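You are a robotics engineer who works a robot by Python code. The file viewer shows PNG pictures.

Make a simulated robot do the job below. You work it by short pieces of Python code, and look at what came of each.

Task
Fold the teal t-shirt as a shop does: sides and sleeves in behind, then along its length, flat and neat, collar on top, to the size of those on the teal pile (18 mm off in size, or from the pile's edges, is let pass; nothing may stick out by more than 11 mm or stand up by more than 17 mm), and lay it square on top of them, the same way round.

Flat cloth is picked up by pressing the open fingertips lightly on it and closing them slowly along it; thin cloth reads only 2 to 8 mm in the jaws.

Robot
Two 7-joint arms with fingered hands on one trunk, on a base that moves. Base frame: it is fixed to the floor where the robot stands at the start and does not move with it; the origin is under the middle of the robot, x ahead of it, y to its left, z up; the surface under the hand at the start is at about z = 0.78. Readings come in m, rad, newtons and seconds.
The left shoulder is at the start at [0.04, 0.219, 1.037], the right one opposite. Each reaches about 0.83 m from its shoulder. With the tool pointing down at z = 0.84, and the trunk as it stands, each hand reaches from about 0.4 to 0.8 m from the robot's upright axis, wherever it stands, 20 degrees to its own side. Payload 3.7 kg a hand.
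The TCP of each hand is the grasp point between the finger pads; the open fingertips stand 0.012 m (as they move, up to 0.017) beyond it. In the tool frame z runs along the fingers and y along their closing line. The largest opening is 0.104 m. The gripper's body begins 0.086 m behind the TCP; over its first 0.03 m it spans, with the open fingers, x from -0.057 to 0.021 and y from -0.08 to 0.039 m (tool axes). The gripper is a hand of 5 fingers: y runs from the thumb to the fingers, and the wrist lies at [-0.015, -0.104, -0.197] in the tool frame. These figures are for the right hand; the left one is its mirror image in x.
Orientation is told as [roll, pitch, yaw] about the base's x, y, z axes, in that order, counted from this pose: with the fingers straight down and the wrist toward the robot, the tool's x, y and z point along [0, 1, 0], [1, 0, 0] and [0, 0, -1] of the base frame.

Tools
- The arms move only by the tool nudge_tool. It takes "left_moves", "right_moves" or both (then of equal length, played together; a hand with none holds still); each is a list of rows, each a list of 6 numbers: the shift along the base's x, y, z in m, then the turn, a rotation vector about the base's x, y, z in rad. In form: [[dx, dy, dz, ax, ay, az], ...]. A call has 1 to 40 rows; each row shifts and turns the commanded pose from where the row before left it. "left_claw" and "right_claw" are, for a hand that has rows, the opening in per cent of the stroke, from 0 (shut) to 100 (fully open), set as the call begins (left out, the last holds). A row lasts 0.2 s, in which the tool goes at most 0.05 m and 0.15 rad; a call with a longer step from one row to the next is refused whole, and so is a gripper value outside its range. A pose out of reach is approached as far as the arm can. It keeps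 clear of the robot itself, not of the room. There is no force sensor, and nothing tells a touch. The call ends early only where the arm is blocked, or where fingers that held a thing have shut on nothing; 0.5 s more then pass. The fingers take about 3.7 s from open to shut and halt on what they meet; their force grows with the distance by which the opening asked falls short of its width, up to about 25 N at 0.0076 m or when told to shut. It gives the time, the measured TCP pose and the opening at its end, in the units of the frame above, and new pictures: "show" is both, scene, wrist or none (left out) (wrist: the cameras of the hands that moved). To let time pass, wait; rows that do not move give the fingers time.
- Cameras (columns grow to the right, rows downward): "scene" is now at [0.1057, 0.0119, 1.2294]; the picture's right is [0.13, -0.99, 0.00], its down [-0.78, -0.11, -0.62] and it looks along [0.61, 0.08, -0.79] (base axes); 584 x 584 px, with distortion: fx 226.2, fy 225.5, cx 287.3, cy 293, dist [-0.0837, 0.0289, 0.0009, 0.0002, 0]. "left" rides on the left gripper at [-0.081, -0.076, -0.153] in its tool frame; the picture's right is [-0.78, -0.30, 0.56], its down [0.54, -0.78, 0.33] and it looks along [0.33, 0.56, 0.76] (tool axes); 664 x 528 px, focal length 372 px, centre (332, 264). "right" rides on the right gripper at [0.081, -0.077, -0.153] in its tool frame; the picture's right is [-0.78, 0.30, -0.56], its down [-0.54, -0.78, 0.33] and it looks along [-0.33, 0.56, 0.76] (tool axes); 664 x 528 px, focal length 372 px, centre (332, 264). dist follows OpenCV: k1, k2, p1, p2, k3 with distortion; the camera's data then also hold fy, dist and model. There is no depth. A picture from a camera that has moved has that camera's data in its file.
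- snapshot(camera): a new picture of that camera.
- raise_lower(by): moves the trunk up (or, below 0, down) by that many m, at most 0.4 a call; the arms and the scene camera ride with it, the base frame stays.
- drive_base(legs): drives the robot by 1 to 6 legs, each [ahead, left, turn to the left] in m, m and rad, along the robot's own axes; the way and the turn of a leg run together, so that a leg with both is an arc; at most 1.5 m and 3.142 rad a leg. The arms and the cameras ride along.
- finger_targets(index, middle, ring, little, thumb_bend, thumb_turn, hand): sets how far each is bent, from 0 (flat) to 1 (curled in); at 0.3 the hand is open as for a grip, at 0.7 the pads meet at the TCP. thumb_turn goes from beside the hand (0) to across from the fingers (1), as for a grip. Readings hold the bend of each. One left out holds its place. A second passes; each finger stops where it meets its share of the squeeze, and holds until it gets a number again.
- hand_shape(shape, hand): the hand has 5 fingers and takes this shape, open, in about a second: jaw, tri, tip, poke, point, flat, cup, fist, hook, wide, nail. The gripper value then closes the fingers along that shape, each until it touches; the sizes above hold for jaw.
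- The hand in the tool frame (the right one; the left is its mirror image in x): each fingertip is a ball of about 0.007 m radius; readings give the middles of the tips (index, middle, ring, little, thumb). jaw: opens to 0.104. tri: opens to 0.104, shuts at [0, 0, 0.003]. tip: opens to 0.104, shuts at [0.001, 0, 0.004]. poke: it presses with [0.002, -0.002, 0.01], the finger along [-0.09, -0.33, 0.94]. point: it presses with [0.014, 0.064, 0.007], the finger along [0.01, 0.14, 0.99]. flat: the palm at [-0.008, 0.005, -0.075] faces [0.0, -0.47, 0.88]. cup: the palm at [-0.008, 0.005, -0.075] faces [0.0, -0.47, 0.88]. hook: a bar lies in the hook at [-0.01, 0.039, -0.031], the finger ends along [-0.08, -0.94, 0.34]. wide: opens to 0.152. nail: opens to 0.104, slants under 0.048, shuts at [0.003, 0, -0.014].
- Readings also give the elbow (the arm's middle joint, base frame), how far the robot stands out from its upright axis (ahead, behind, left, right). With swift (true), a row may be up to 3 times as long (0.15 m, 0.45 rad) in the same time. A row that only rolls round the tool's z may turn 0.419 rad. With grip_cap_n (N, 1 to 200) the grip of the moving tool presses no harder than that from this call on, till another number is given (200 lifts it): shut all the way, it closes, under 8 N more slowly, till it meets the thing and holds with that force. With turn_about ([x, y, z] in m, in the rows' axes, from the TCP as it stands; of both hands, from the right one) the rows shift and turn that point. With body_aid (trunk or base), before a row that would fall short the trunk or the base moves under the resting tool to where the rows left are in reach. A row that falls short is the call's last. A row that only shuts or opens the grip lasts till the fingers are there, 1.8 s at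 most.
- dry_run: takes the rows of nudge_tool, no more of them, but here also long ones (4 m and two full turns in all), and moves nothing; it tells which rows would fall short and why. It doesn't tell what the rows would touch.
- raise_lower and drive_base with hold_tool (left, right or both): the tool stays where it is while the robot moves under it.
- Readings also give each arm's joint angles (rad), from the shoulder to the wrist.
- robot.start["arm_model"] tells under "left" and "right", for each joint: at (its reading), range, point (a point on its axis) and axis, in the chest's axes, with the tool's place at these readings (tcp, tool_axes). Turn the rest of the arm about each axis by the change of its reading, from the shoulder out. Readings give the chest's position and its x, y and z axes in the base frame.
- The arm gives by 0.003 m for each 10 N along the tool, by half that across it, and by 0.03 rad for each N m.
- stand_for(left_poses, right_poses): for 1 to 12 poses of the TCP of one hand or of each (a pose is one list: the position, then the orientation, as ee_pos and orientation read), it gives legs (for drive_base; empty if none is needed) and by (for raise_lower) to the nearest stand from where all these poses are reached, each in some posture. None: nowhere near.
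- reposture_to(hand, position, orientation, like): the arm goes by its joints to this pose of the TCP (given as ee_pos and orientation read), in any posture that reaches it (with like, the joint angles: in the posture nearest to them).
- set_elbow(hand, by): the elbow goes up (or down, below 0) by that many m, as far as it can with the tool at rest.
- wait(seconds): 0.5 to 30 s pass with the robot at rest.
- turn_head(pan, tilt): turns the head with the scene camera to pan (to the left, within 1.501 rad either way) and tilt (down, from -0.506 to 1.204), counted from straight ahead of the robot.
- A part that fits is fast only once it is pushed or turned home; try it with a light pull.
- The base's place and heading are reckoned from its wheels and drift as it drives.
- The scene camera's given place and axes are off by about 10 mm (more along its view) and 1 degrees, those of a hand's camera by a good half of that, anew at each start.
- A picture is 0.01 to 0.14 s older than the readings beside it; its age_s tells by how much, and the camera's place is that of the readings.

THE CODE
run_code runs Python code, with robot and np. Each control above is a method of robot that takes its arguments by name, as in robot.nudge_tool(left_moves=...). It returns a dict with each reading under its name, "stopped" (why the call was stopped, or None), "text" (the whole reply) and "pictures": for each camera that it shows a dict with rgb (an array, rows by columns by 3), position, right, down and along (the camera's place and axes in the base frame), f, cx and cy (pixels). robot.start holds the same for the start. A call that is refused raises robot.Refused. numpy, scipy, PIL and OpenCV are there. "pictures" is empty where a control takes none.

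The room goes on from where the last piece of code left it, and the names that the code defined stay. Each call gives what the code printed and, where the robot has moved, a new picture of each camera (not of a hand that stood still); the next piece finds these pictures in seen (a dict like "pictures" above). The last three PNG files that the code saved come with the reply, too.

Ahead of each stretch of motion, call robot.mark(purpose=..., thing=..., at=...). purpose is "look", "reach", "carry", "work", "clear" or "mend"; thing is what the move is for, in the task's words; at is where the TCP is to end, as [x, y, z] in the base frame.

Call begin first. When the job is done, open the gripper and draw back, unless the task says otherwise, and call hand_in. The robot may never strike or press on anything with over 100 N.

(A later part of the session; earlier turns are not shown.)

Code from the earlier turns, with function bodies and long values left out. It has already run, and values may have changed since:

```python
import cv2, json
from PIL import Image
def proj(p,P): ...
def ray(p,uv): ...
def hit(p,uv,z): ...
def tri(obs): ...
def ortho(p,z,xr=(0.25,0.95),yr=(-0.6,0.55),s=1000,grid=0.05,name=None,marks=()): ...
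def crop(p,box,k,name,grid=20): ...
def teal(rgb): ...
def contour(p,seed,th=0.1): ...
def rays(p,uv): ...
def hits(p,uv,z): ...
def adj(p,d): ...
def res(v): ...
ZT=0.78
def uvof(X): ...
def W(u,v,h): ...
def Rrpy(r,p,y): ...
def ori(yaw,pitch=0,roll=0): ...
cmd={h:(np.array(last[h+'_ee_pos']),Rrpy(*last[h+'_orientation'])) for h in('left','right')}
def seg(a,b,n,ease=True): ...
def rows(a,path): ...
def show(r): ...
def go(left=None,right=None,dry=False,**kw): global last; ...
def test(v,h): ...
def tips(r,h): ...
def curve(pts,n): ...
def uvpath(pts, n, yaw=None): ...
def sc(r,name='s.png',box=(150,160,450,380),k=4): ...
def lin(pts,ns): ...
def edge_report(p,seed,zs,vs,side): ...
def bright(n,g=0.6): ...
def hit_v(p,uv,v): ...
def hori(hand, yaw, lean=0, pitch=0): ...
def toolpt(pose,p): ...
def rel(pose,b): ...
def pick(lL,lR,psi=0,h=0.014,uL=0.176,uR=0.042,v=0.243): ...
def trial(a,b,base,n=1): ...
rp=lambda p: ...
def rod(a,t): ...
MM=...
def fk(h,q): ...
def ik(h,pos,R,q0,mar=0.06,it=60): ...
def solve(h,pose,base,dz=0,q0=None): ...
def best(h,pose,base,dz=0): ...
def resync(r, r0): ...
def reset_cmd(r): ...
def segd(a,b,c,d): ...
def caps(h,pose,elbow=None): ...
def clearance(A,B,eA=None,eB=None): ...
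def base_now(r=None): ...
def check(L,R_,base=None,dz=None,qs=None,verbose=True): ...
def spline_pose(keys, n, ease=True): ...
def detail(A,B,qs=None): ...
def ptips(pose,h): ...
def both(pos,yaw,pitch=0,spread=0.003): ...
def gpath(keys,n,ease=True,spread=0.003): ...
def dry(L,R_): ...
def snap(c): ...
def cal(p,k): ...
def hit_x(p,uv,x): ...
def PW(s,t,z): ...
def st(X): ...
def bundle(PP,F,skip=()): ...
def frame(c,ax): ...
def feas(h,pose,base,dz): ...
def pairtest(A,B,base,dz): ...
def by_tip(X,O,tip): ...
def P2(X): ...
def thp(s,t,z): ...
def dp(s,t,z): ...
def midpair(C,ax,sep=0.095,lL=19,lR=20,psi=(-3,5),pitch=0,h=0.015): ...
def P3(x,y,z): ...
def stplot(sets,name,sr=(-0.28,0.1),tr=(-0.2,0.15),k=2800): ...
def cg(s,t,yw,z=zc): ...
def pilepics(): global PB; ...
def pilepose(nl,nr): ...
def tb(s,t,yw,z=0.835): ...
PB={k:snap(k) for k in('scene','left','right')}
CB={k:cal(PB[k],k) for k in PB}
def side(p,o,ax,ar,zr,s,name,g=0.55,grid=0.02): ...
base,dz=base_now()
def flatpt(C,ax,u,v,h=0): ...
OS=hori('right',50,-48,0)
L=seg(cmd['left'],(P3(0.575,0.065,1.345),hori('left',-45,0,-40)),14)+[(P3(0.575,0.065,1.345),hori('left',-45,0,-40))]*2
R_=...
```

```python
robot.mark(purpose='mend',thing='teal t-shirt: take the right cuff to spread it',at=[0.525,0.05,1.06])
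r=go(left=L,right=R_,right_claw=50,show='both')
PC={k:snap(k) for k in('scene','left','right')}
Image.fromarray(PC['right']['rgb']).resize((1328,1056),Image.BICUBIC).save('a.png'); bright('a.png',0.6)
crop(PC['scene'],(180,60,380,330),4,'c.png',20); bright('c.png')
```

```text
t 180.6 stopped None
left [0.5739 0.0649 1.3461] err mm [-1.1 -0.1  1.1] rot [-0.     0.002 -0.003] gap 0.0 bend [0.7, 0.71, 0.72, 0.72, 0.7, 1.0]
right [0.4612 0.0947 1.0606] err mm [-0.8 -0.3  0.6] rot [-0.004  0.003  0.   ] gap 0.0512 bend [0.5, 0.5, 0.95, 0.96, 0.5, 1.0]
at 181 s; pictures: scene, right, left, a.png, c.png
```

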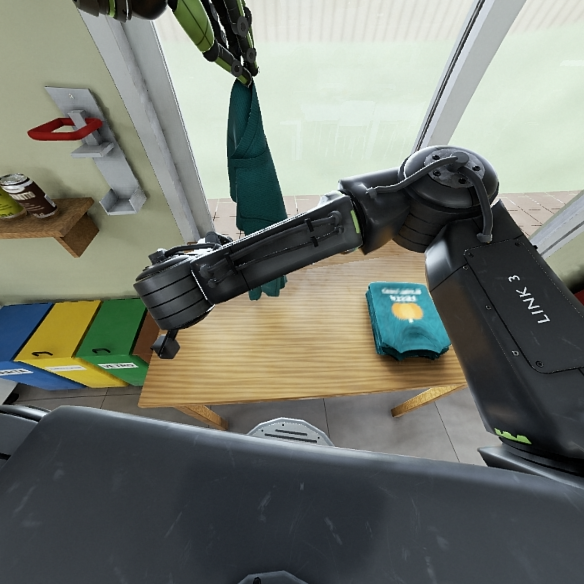

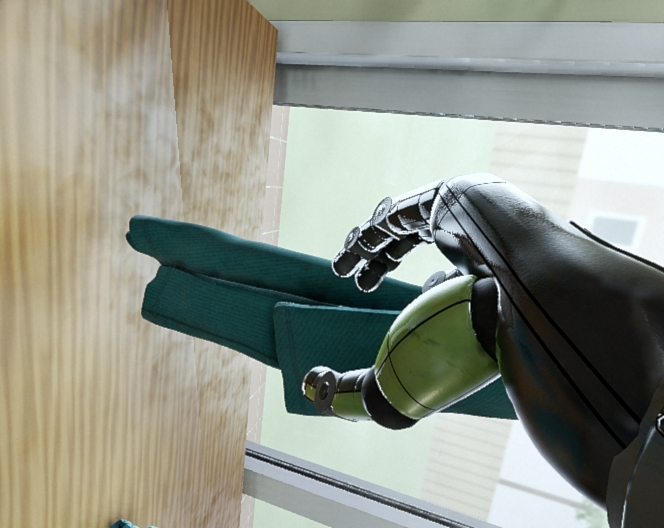

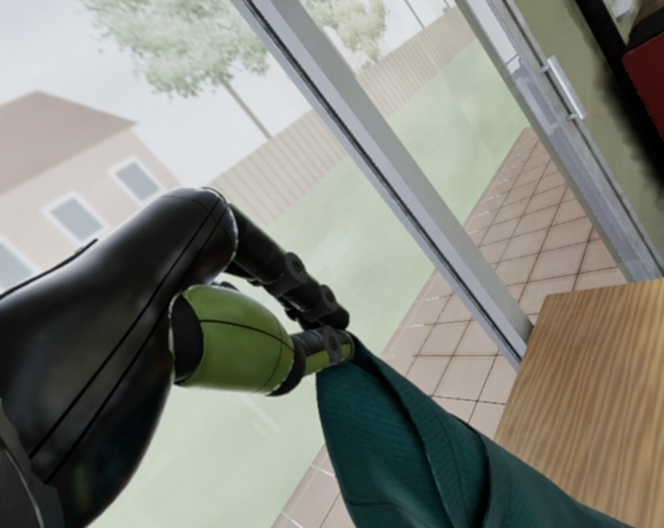

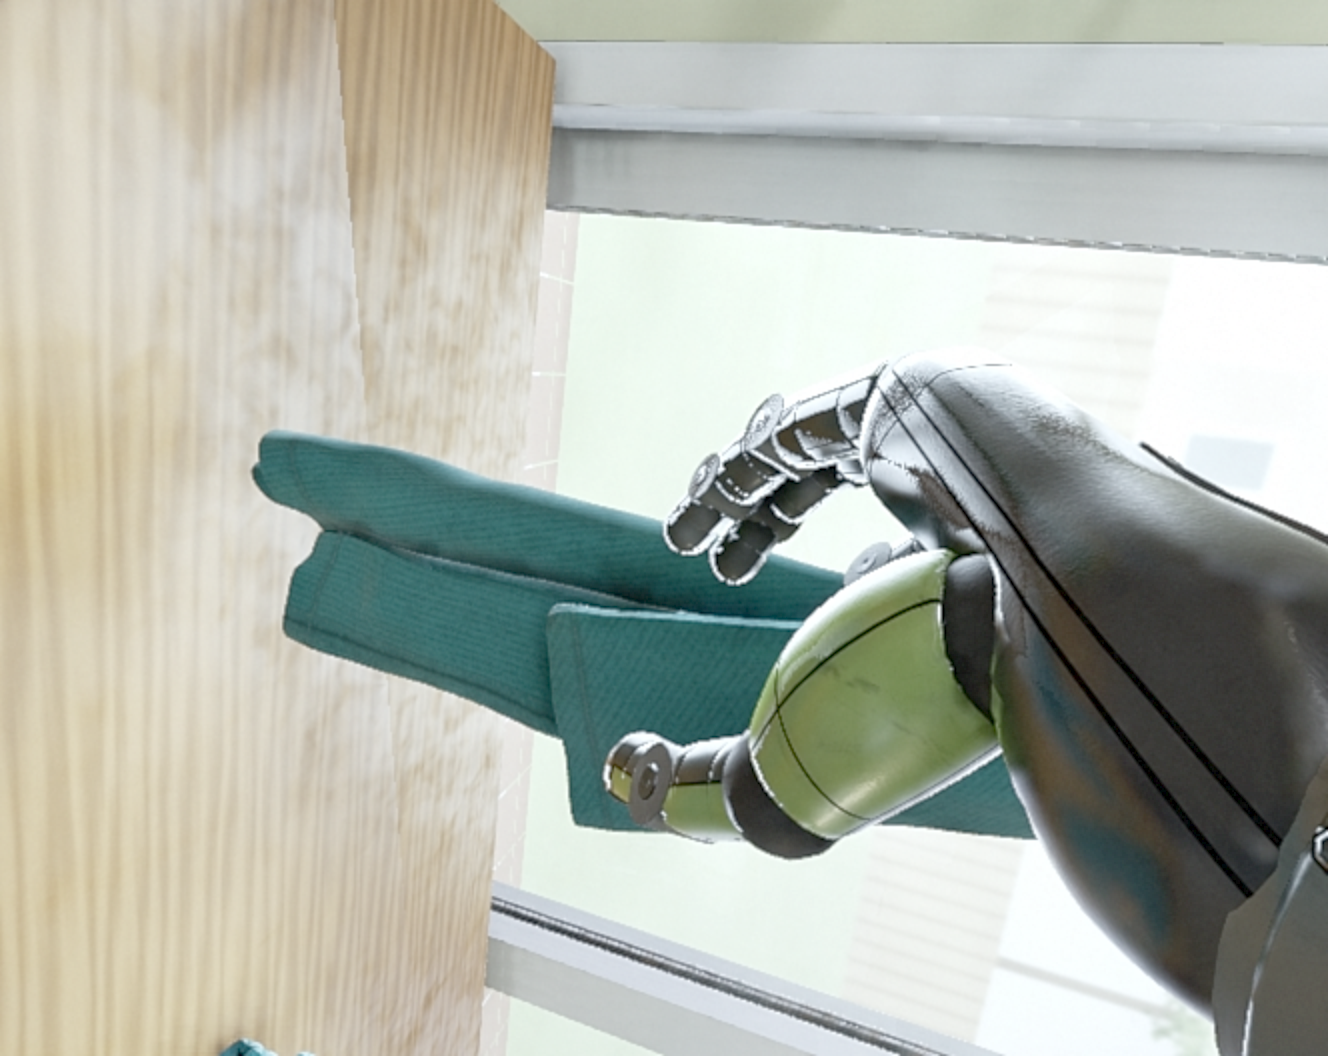

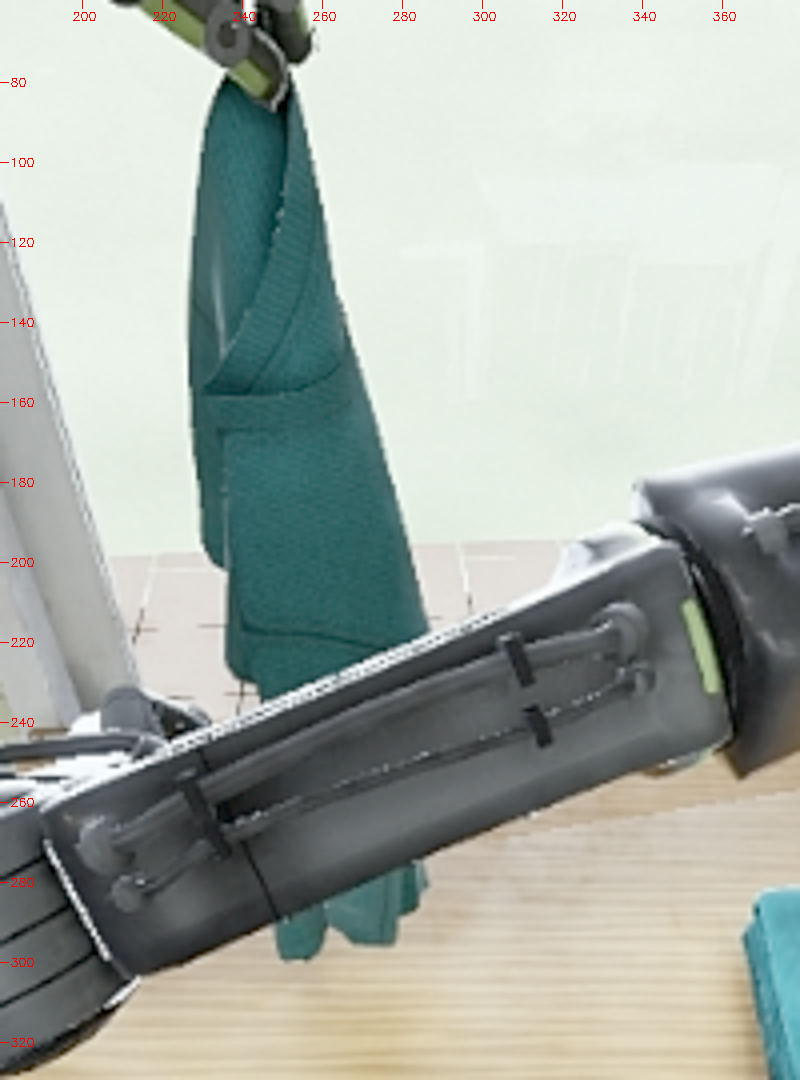

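```python
CC={k:cal(PC[k],k) for k in PC}
p0=CC['right']['position']; print(p0)
for nm,uv in(('cufftop',(276,303)),('edge2',(340,306)),('edge3',(400,311)),('cufflow',(287,412)),('hemL',(143,315)),('lobe l',(163,266)),('lobe l2',(276,291))):
    v=ray(CC['right'],uv); print(nm,[(p0+v*(x-p0[0])/v[0]).round(3) for x in(0.50,0.52,0.54,0.56)])
for nm,uv in(('neckR',(230,157)),('edge',(237,190)),('seam',(240,217))):
    v=ray(CC['scene'],uv); p1=CC['scene']['position']; print(nm,[(p1+v*(x-p1[0])/v[0]).round(3) for x in(0.50,0.52,0.54)])
print(tips(r,'right').round(3))
crop(PC['right'],(110,200,430,430),4,'a.png'); bright('a.png',0.45)
```

```text
[0.28535323 0.14520008 1.0976781 ]
cufftop [array([0.5  , 0.095, 1.006]), array([0.52 , 0.09 , 0.997]), array([0.54 , 0.086, 0.989]), array([0.56 , 0.081, 0.98 ])]
edge2 [array([0.5  , 0.102, 1.047]), array([0.52 , 0.098, 1.042]), array([0.54 , 0.094, 1.037]), array([0.56 , 0.09 , 1.033])]
edge3 [array([0.5  , 0.107, 1.082]), array([0.52 , 0.103, 1.081]), array([0.54 , 0.099, 1.079]), array([0.56 , 0.096, 1.078])]
cufflow [array([0.5  , 0.028, 1.024]), array([0.52 , 0.017, 1.017]), array([0.54 , 0.006, 1.011]), array([ 0.56 , -0.005,  1.004])]
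hemL [array([0.5  , 0.065, 0.906]), array([0.52 , 0.058, 0.889]), array([0.54 , 0.051, 0.871]), array([0.56 , 0.043, 0.853])]
lobe l [array([0.5  , 0.103, 0.918]), array([0.52 , 0.099, 0.901]), array([0.54 , 0.095, 0.885]), array([0.56 , 0.091, 0.868])]
lobe l2 [array([0.5  , 0.103, 1.004]), array([0.52 , 0.099, 0.996]), array([0.54 , 0.095, 0.987]), array([0.56 , 0.091, 0.978])]
neckR [array([0.5  , 0.088, 1.256]), array([0.52 , 0.094, 1.248]), array([0.54 , 0.101, 1.241])]
edge [array([0.5  , 0.085, 1.206]), array([0.52 , 0.091, 1.196]), array([0.54 , 0.098, 1.185])]
seam [array([0.5  , 0.088, 1.156]), array([0.52 , 0.094, 1.143]), array([0.54, 0.1 , 1.13])]
[[0.48  0.122 1.051]
 [0.489 0.115 1.065]
 [0.438 0.104 1.115]
 [0.44  0.103 1.129]
 [0.441 0.067 1.059]]
at 181 s; pictures: a.png
```

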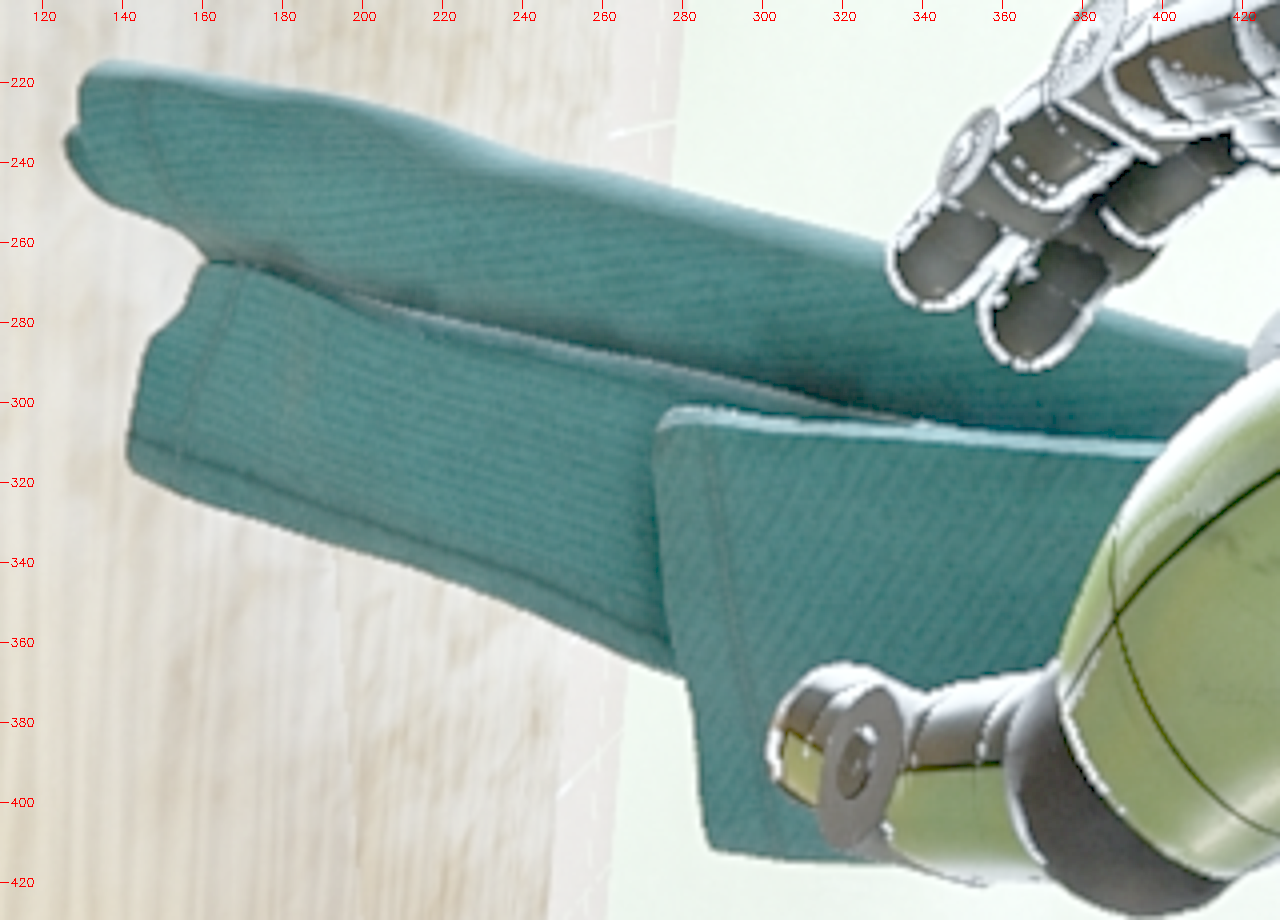

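```python
OS=hori('right',35,-42,0)
L=seg(cmd['left'],(P3(0.575,0.065,1.345),hori('left',-35,0,-40)),7)
R_=spline_pose([(0,cmd['right']),(0.55,(P3(0.485,0.118,1.083),hori('right',41,-44,0))),(1,(P3(0.515,0.113,1.092),OS))],7)
check(L,R_); print(dry(L,R_))
r=go(left=L,right=R_,right_claw=35,show='both')
PD={k:snap(k) for k in('scene','left','right')}
Image.fromarray(PD['right']['rgb']).resize((1328,1056),Image.BICUBIC).save('a.png'); bright('a.png',0.5)
crop(PD['scene'],(150,60,380,330),4,'c.png',20); bright('c.png')
```

```text
[(0, 0, 151), (0, 0, 137), (5, 0, 123), (12, 0, 113), (19, 0, 104), (24, 0, 97), (28, 0, 92)]
every row is in reach
t 183.2 stopped None
left [0.5772 0.065  1.3476] err mm [2.2 0.  2.6] rot [ 0.004  0.002 -0.086] gap 0.0 bend [0.7, 0.71, 0.72, 0.72, 0.7, 1.0]
right [0.5144 0.1114 1.0933] err mm [-0.6 -1.6  1.3] rot [0. 0. 0.] gap 0.0368 bend [0.56, 0.56, 0.95, 0.96, 0.56, 1.0]
at 183 s; pictures: scene, right, left, a.png, c.png
```

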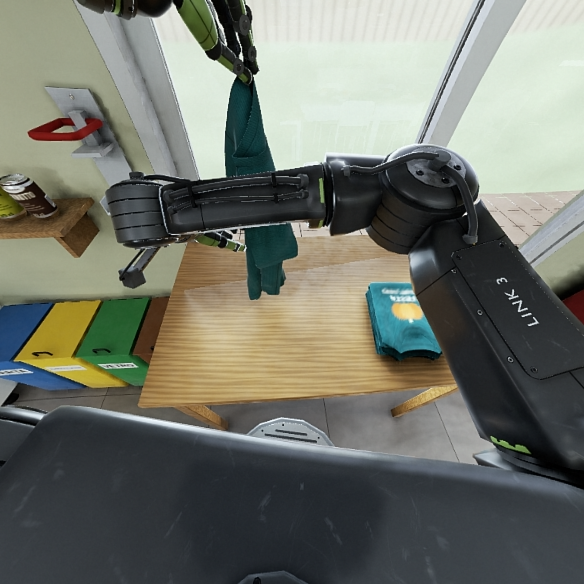

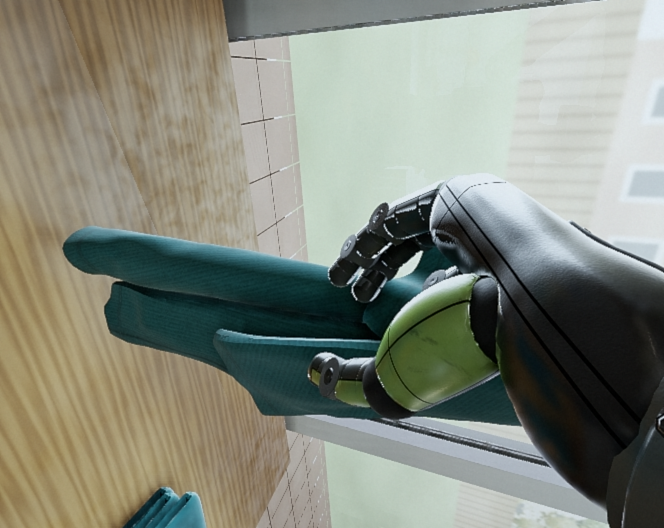

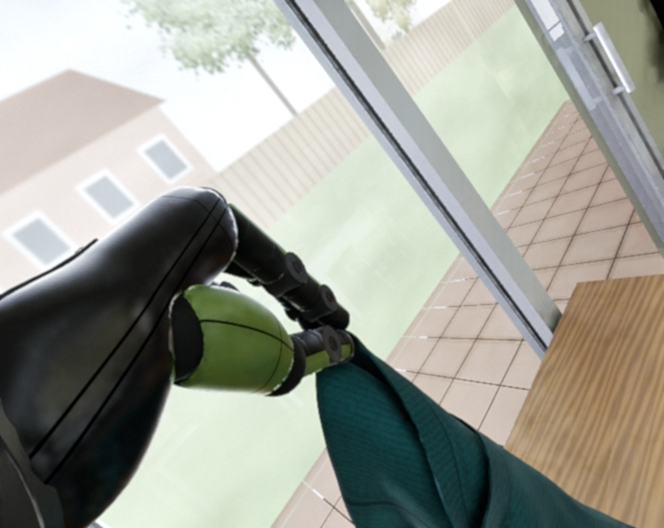

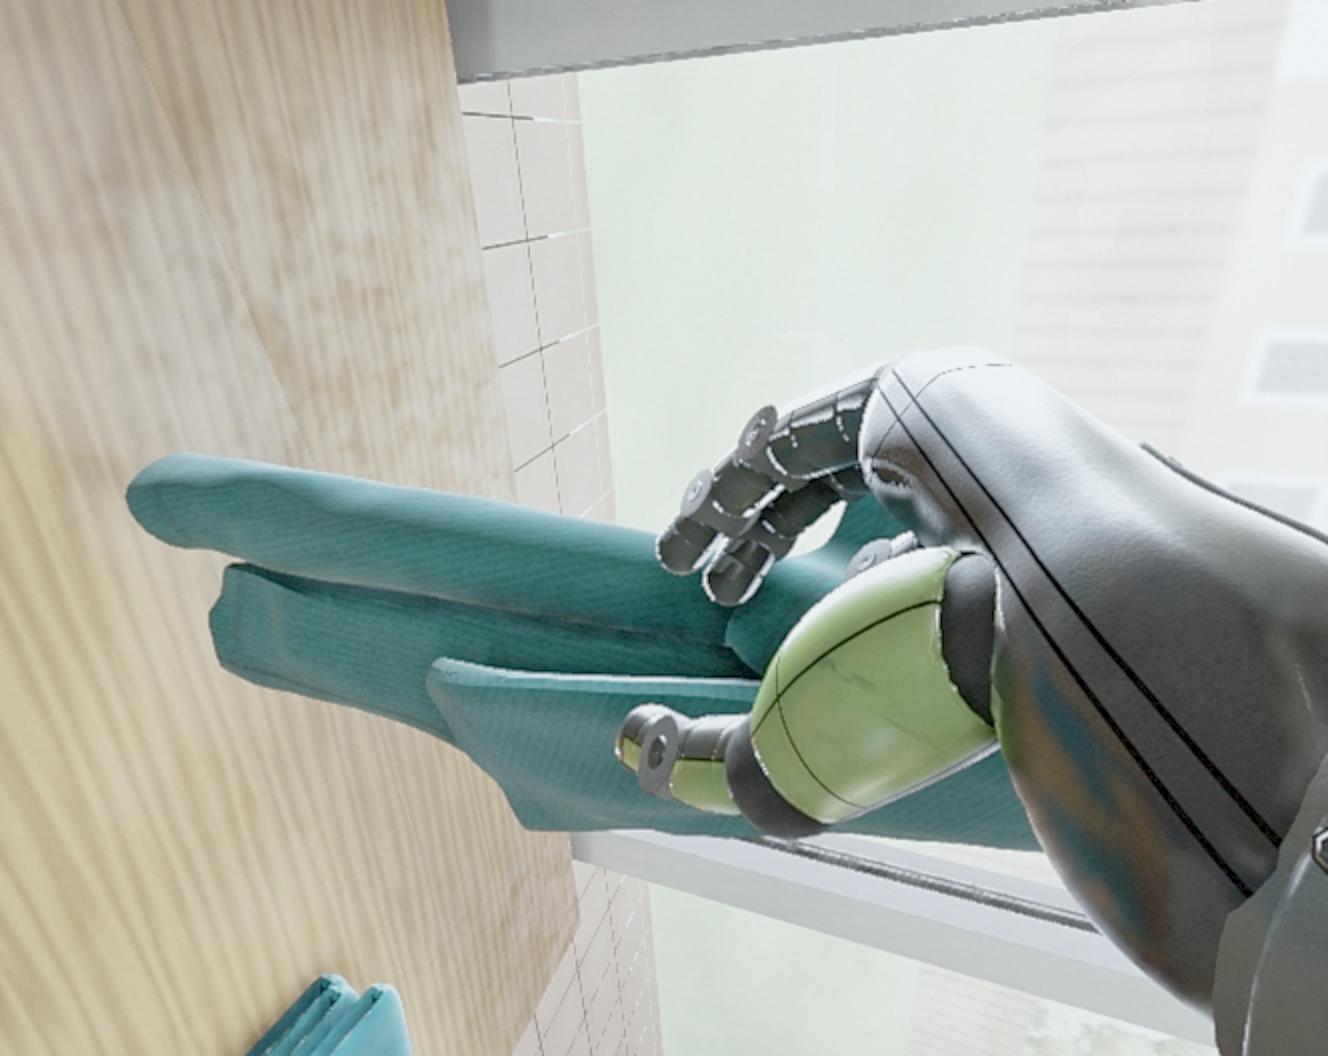

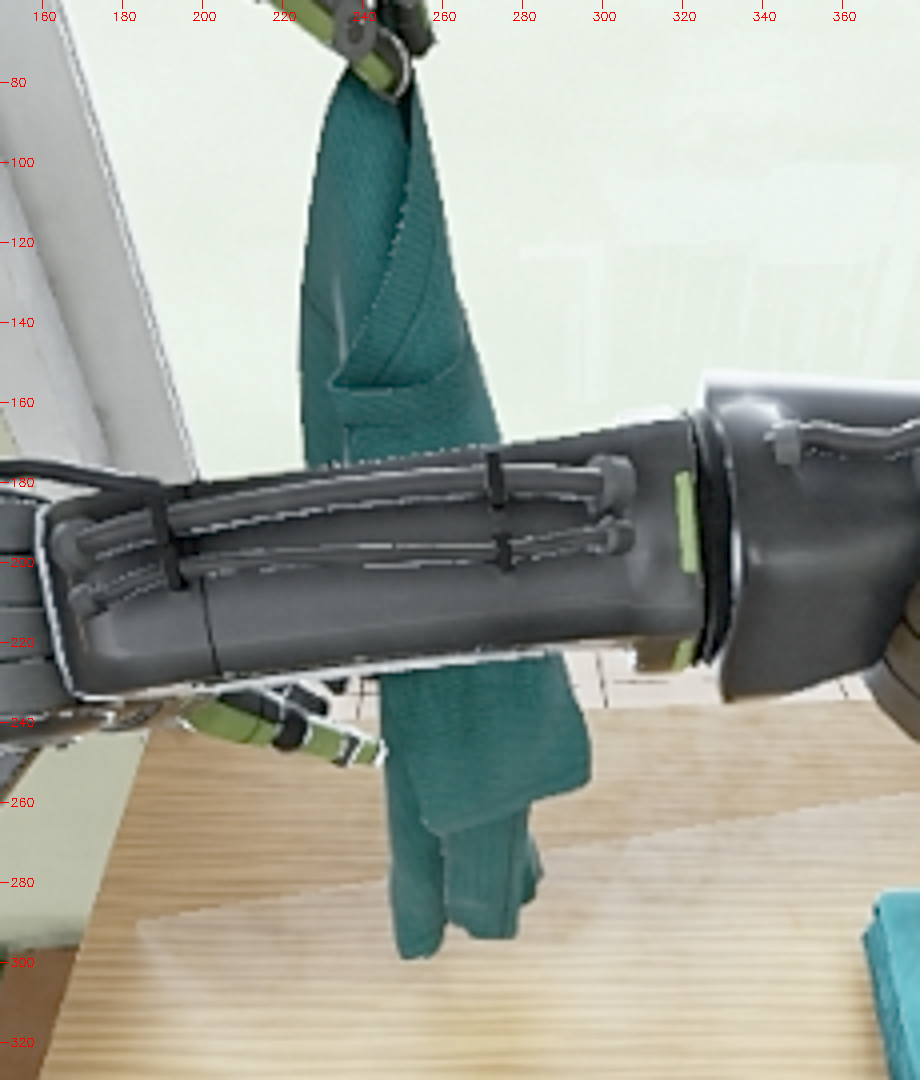

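```python
CD={k:cal(PD[k],k) for k in PD}
for n,a,b in(('cufftop',(215.5,334),(258.5,268)),('cufflow',(262,414),(297,254)),('hemL',(110,336),(278.5,294)),('thumb',(318,369),(242,247.5))):
    X,e=tri([(CD['right'],a),(CD['scene'],b)]); print(n,X.round(4),np.round(e,4))
p0=CD['right']['position']; print(p0)
for nm,uv in(('e1',(300,339)),('e2',(345,341)),('e3',(378,342)),('lobe',(345,322))):
    v=ray(CD['right'],uv); print(nm,[(p0+v*(x-p0[0])/v[0]).round(3) for x in(0.52,0.53,0.54,0.56)])
for nm,uv in(('edge',(245,228)),('edge',(249,250))):
    v=ray(CD['scene'],uv); p1=CD['scene']['position']; print(nm,[(p1+v*(x-p1[0])/v[0]).round(3) for x in(0.52,0.53,0.54)])
print(tips(r,'right').round(4)); print(r['text'][:300]); print(r['left_joint angles'],MM['left']['rg'].T)
```

```text
cufftop [0.5448 0.0771 0.9873] [0.0014 0.0014]
cufflow [ 0.5844 -0.0147  0.9991] [0.0031 0.0031]
hemL [0.5735 0.034  0.8462] [0.0023 0.0023]
thumb [0.5061 0.0961 1.0825] [0.0005 0.0005]
[0.36043348 0.20192263 1.14730885]
e1 [array([0.52 , 0.103, 1.067]), array([0.53 , 0.096, 1.061]), array([0.54 , 0.09 , 1.056]), array([0.56 , 0.078, 1.046])]
e2 [array([0.52 , 0.107, 1.092]), array([0.53 , 0.101, 1.089]), array([0.54 , 0.095, 1.085]), array([0.56 , 0.083, 1.078])]
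e3 [array([0.52 , 0.109, 1.109]), array([0.53 , 0.104, 1.107]), array([0.54 , 0.098, 1.104]), array([0.56 , 0.086, 1.1  ])]
lobe [array([0.52 , 0.117, 1.092]), array([0.53 , 0.112, 1.089]), array([0.54 , 0.107, 1.085]), array([0.56 , 0.096, 1.078])]
edge [array([0.52 , 0.088, 1.12 ]), array([0.53 , 0.091, 1.112]), array([0.54 , 0.094, 1.105])]
edge [array([0.52 , 0.087, 1.064]), array([0.53 , 0.09 , 1.055]), array([0.54 , 0.093, 1.046])]
[[0.534  0.1287 1.0849]
 [0.5413 0.1191 1.0971]
 [0.4981 0.1218 1.1503]
 [0.5005 0.118  1.1632]
 [0.4948 0.0952 1.0911]]
time_s: 183.2
left_ee_pos: [0.5772, 0.065, 1.3476]
left_orientation: [0.002, -0.694, -0.698]
left_finger_gap: 0.0
left_shape: jaw
left_bend: [0.7, 0.71, 0.72, 0.72, 0.7, 1.0]
left_fingertips: [[-0.0069, 0.0023, 0.004], [0.0071, 0.0024, 0.0047], [0.0269, -0.001, -0.0002], [0.0435, 0.0015, -0.0119], [
[2.948, 0.674, -2.56, 1.843, -0.527, 0.195, 2.995] [[-1.15192 -0.40143 -2.56563  0.03491 -2.86234 -2.00713 -3.00197]
 [ 2.96706  2.56563  2.56563  2.51327  2.86234  2.00713  3.00197]]
at 183 s; pictures: none, as the robot has not moved
```

```python
ap=np.array([np.cos(np.radians(-55)),np.sin(np.radians(-55)),0]); cl=np.array([np.cos(np.radians(35)),np.sin(np.radians(35)),0])
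c0=cmd['right'][0].copy()
R_=seg(cmd['right'],(c0+0.039*ap+0.000*cl,OS),6)
print(robot.dry_run(right_moves=rows(cmd['right'],R_))['text'][:60])
r=go(right=R_,right_claw=22,show='both')
crop(r['pictures']['right'],(160,200,480,440),4,'a.png'); bright('a.png',0.45)
crop(r['pictures']['scene'],(190,160,330,310),6,'c.png',20); bright('c.png')
```

```text
every row is in reach
right fingertips at the last pose, as 
t 184.7 stopped None
left [0.5772 0.0648 1.3476] err mm [ 2.2 -0.2  2.6] rot [ 0.004  0.002 -0.086] gap 0.0 bend [0.7, 0.71, 0.72, 0.72, 0.7, 1.0]
right [0.5366 0.0796 1.0926] err mm [-0.8 -1.5  0.6] rot [0. 0. 0.] gap 0.0216 bend [0.61, 0.62, 0.95, 0.96, 0.62, 1.0]
at 185 s; pictures: scene, right, a.png, c.png
```

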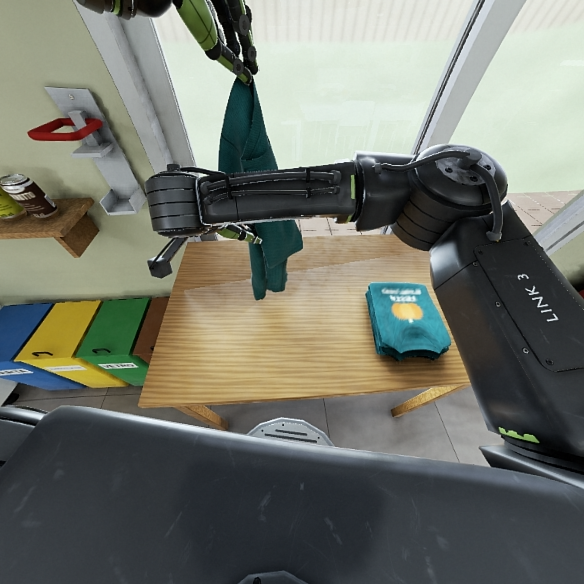

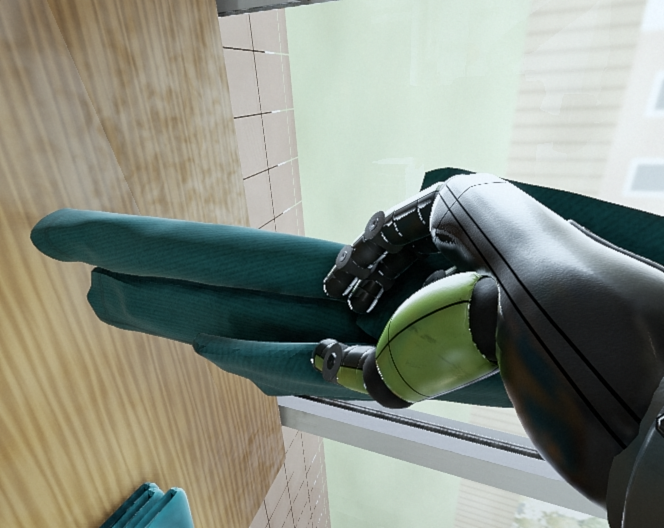

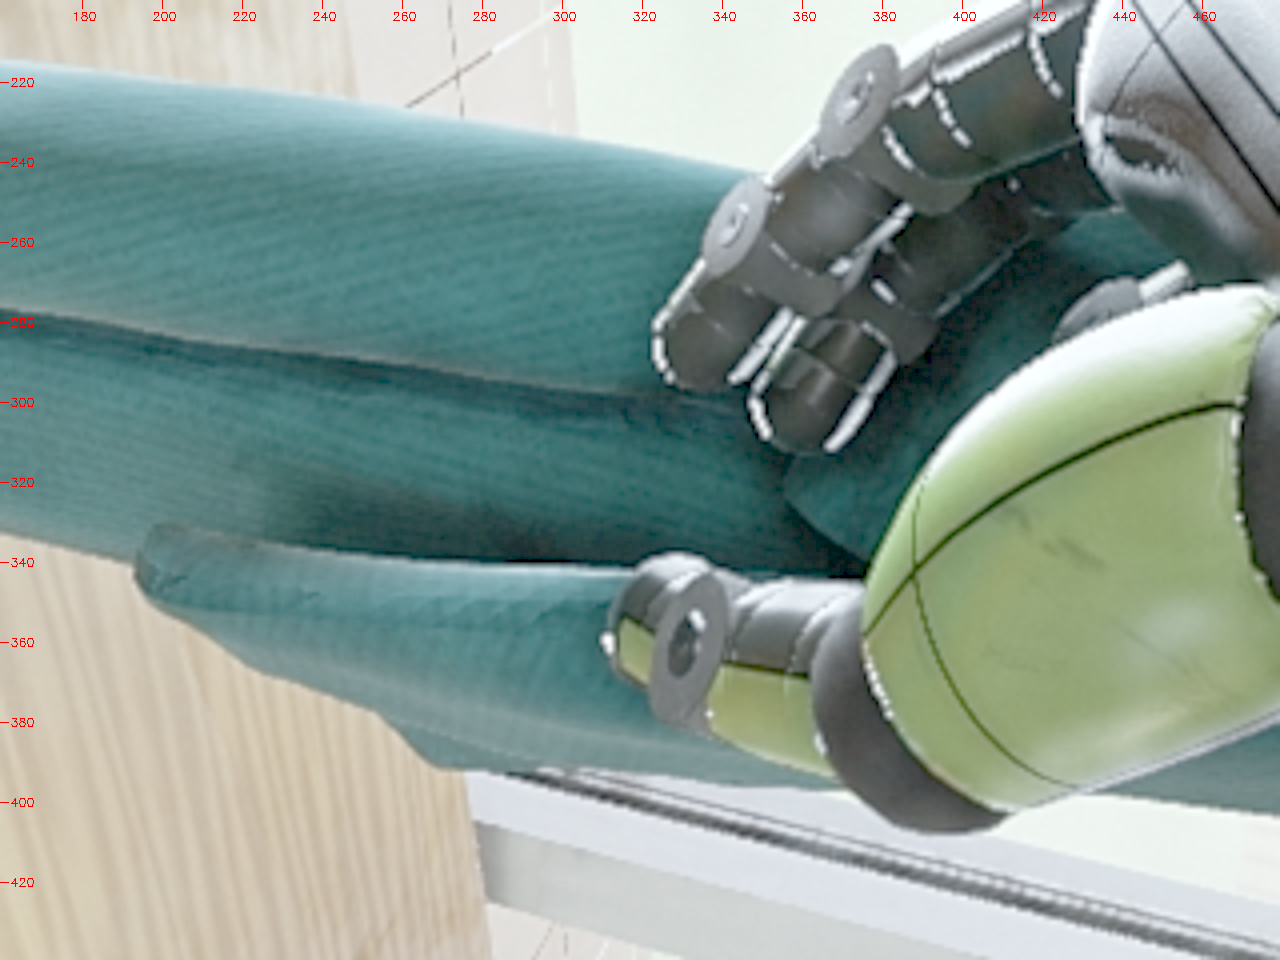

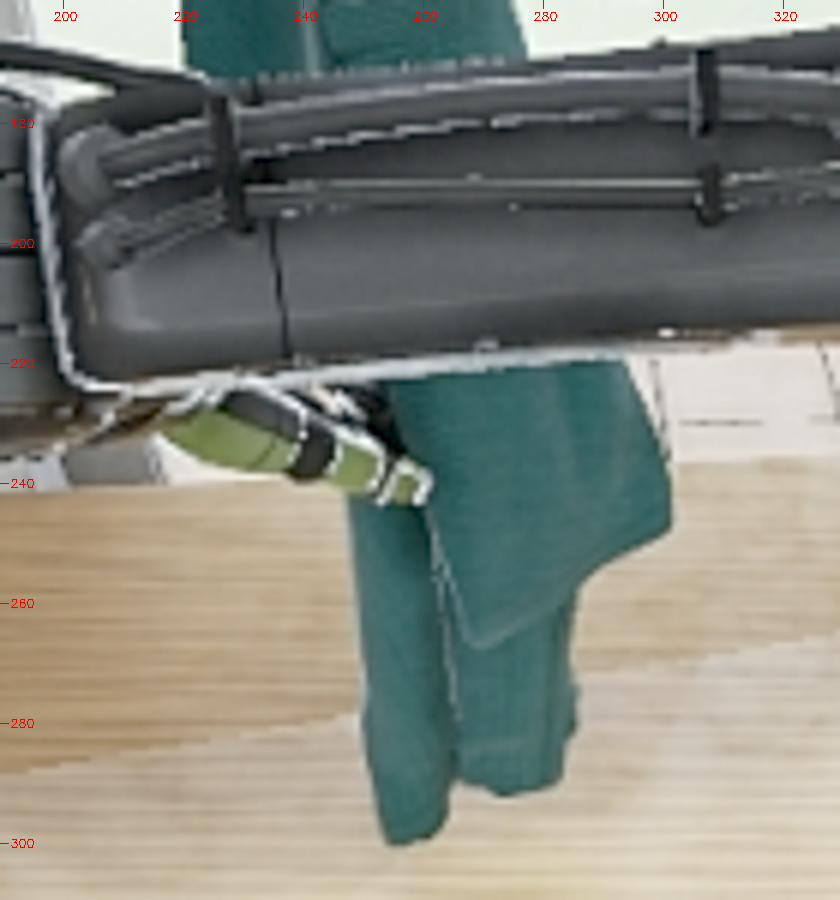

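```python
PE={k:snap(k) for k in('scene','right')}; CE={k:cal(PE[k],k) for k in PE}
for n,a,b in(('cufftop',(196,341),(269,267)),('cufflow',(268,391),(301,247)),('thumb',(320,356),(258,240))):
    X,e=tri([(CE['right'],a),(CE['scene'],b)]); print(n,X.round(4),np.round(e,4))
p0=CE['right']['position']; print(p0)
for nm,uv in(('e1',(300,346)),('e2',(345,348))):
    v=ray(CE['right'],uv); print(nm,[(p0+v*(x-p0[0])/v[0]).round(3) for x in(0.52,0.53,0.54,0.55)])
for nm,uv in(('edge',(255,226)),('edge',(262,248))):
    v=ray(CE['scene'],uv); p1=CE['scene']['position']; print(nm,[(p1+v*(x-p1[0])/v[0]).round(3) for x in(0.52,0.53,0.54,0.55)])
print(tips(r,'right').round(4))
for yw in(40,45,50,55):
    print(yw,[(ln,[int(1000*solve('right',(P3(0.535,0.06,z),hori('right',yw,ln,0)),*base_now())[1]) for z in(1.03,1.07)]) for ln in(-55,-62,-70)])
```

```text
cufftop [0.5475 0.0512 0.9888] [0.0002 0.0002]
cufflow [ 0.6081 -0.0235  1.0038] [0.0022 0.0022]
thumb [0.5345 0.0681 1.0805] [0.0002 0.0002]
[0.38233643 0.17052058 1.1466095 ]
e1 [array([0.52 , 0.081, 1.077]), array([0.53 , 0.075, 1.072]), array([0.54 , 0.068, 1.067]), array([0.55 , 0.062, 1.062])]
e2 [array([0.52 , 0.085, 1.099]), array([0.53 , 0.078, 1.096]), array([0.54 , 0.072, 1.092]), array([0.55 , 0.066, 1.089])]
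edge [array([0.52 , 0.067, 1.125]), array([0.53 , 0.07 , 1.118]), array([0.54 , 0.072, 1.111]), array([0.55 , 0.075, 1.104])]
edge [array([0.52 , 0.058, 1.072]), array([0.53 , 0.06 , 1.063]), array([0.54 , 0.062, 1.054]), array([0.55 , 0.065, 1.046])]
[[0.5494 0.0925 1.0834]
 [0.5564 0.0824 1.0961]
 [0.5203 0.09   1.1496]
 [0.5218 0.0871 1.1625]
 [0.5221 0.0669 1.0906]]
40 [(-55, [0, 0]), (-62, [0, 0]), (-70, [0, 0])]
45 [(-55, [0, 0]), (-62, [0, 0]), (-70, [0, 0])]
50 [(-55, [0, 0]), (-62, [0, 0]), (-70, [0, 0])]
55 [(-55, [0, 0]), (-62, [0, 0]), (-70, [0, 0])]
at 186 s; pictures: none, as the robot has not moved
```

```python
OS=hori('right',42,-68,0)
R_=seg(cmd['right'],(P3(0.540,0.077,1.065),OS),7)+[(P3(0.540,0.077,1.065),OS)]*2
check([cmd['left']]*9,R_); print(robot.dry_run(right_moves=rows(cmd['right'],R_))['text'][:60])
r=go(right=R_,right_claw=26,show='both')
PE={k:snap(k) for k in('scene','right')}; CE={k:cal(PE[k],k) for k in PE}
crop(PE['right'],(160,200,480,440),4,'a.png'); bright('a.png',0.45)
crop(PE['scene'],(190,160,330,310),6,'c.png',20); bright('c.png')
```

```text
[(30, 0, 102), (30, 0, 113), (30, 0, 124), (30, 0, 136), (30, 0, 146), (30, 0, 153), (30, 0, 160), (30, 0, 160), (30, 0, 160)]
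every row is in reach
right fingertips at the last pose, as 
t 188.3 stopped None
left [0.577  0.0651 1.3477] err mm [2.  0.1 2.7] rot [ 0.004  0.002 -0.086] gap 0.0 bend [0.7, 0.71, 0.72, 0.72, 0.7, 1.0]
right [0.5393 0.0752 1.0657] err mm [-0.7 -1.8  0.7] rot [0.    0.003 0.003] gap 0.0252 bend [0.6, 0.6, 0.95, 0.96, 0.61, 1.0]
at 189 s; pictures: scene, right, a.png, c.png
```

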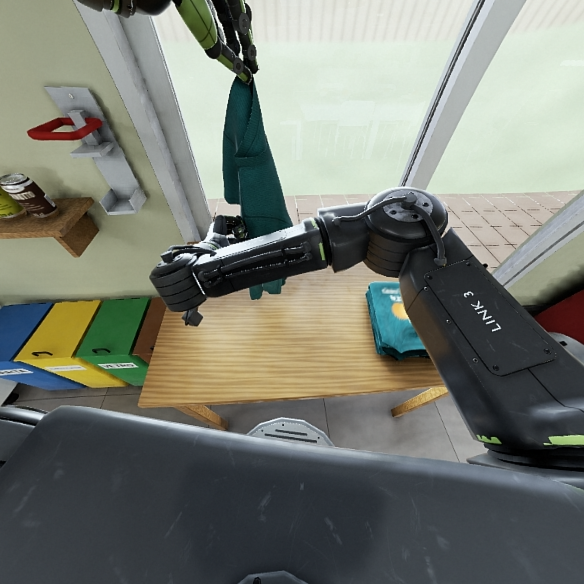

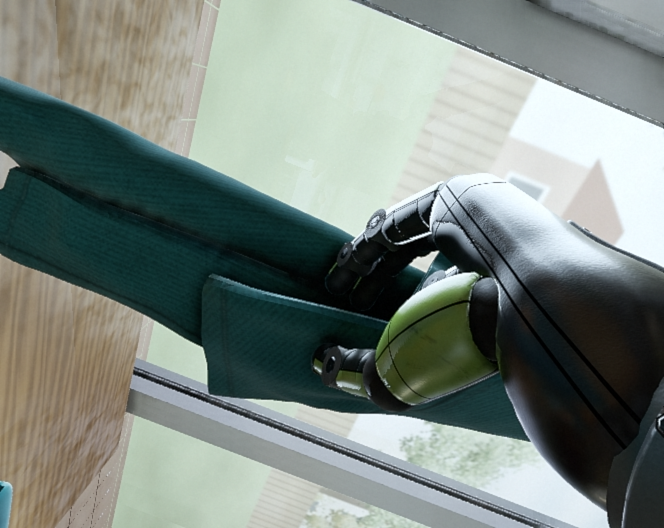

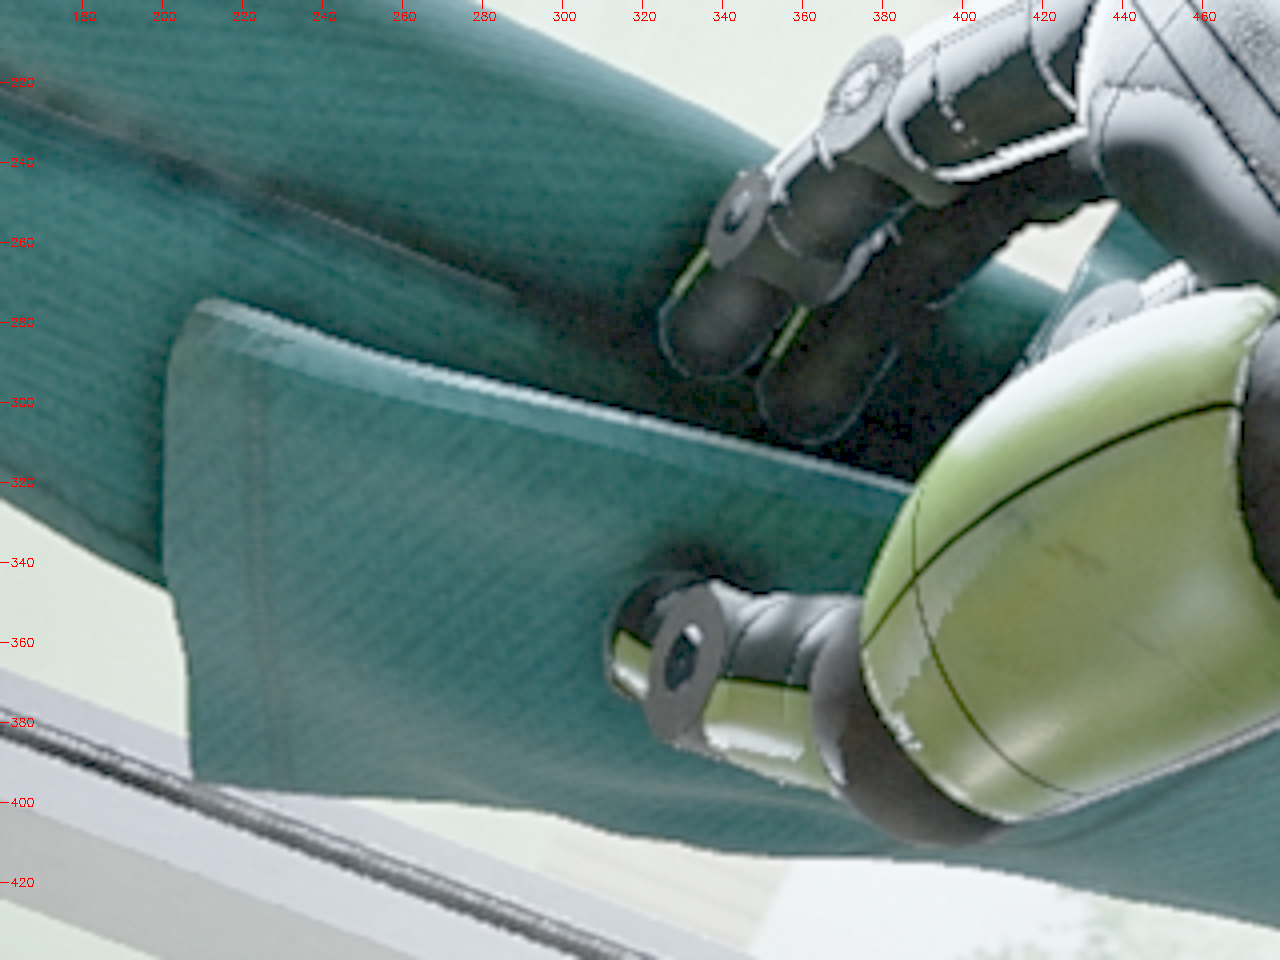

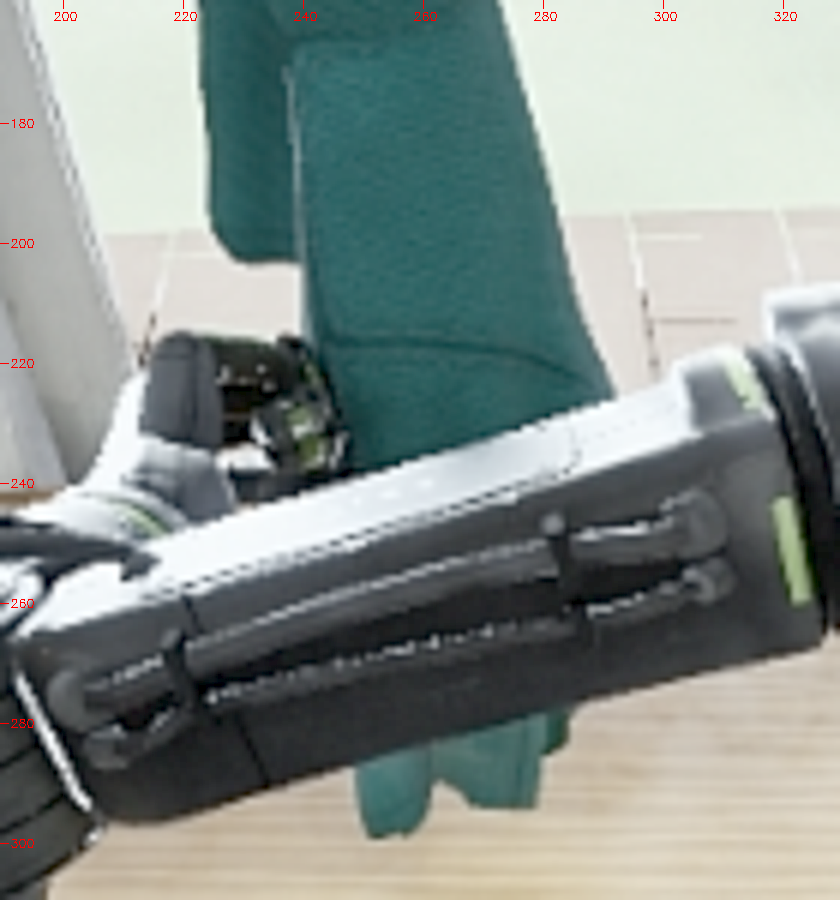

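```python
c0=P3(0.5405,0.0745,1.065)
r=go(right=[(c0,OS)]*6,right_claw=0,show='wrist')
crop(r['pictures']['right'],(160,200,480,440),4,'a.png'); bright('a.png',0.45)
R_=seg(cmd['right'],(P3(0.50,0.055,1.08),hori('right',52,-62,0)),4)
r=go(right=R_,show='both')
Image.fromarray(r['pictures']['right']['rgb']).resize((1328,1056),Image.BICUBIC).save('b.png'); bright('b.png',0.5)
```

```text
t 190.9 stopped None
left [0.5769 0.0651 1.3475] err mm [1.9 0.1 2.5] rot [ 0.004  0.002 -0.086] gap 0.0 bend [0.7, 0.71, 0.72, 0.72, 0.7, 1.0]
right [0.5397 0.0735 1.0657] err mm [-0.8 -1.   0.7] rot [0.    0.003 0.003] gap 0.0 bend [0.7, 0.7, 0.95, 0.96, 0.7, 1.0]
t 193.1 stopped None
left [0.577  0.0652 1.3475] err mm [2.  0.2 2.5] rot [ 0.004  0.002 -0.086] gap 0.0 bend [0.7, 0.71, 0.72, 0.72, 0.7, 1.0]
right [0.4995 0.0532 1.0814] err mm [-0.5 -1.8  1.4] rot [-0.002  0.001  0.003] gap 0.0 bend [0.7, 0.7, 1.0, 1.0, 0.7, 1.0]
at 193 s; pictures: scene, right, a.png, b.png
```

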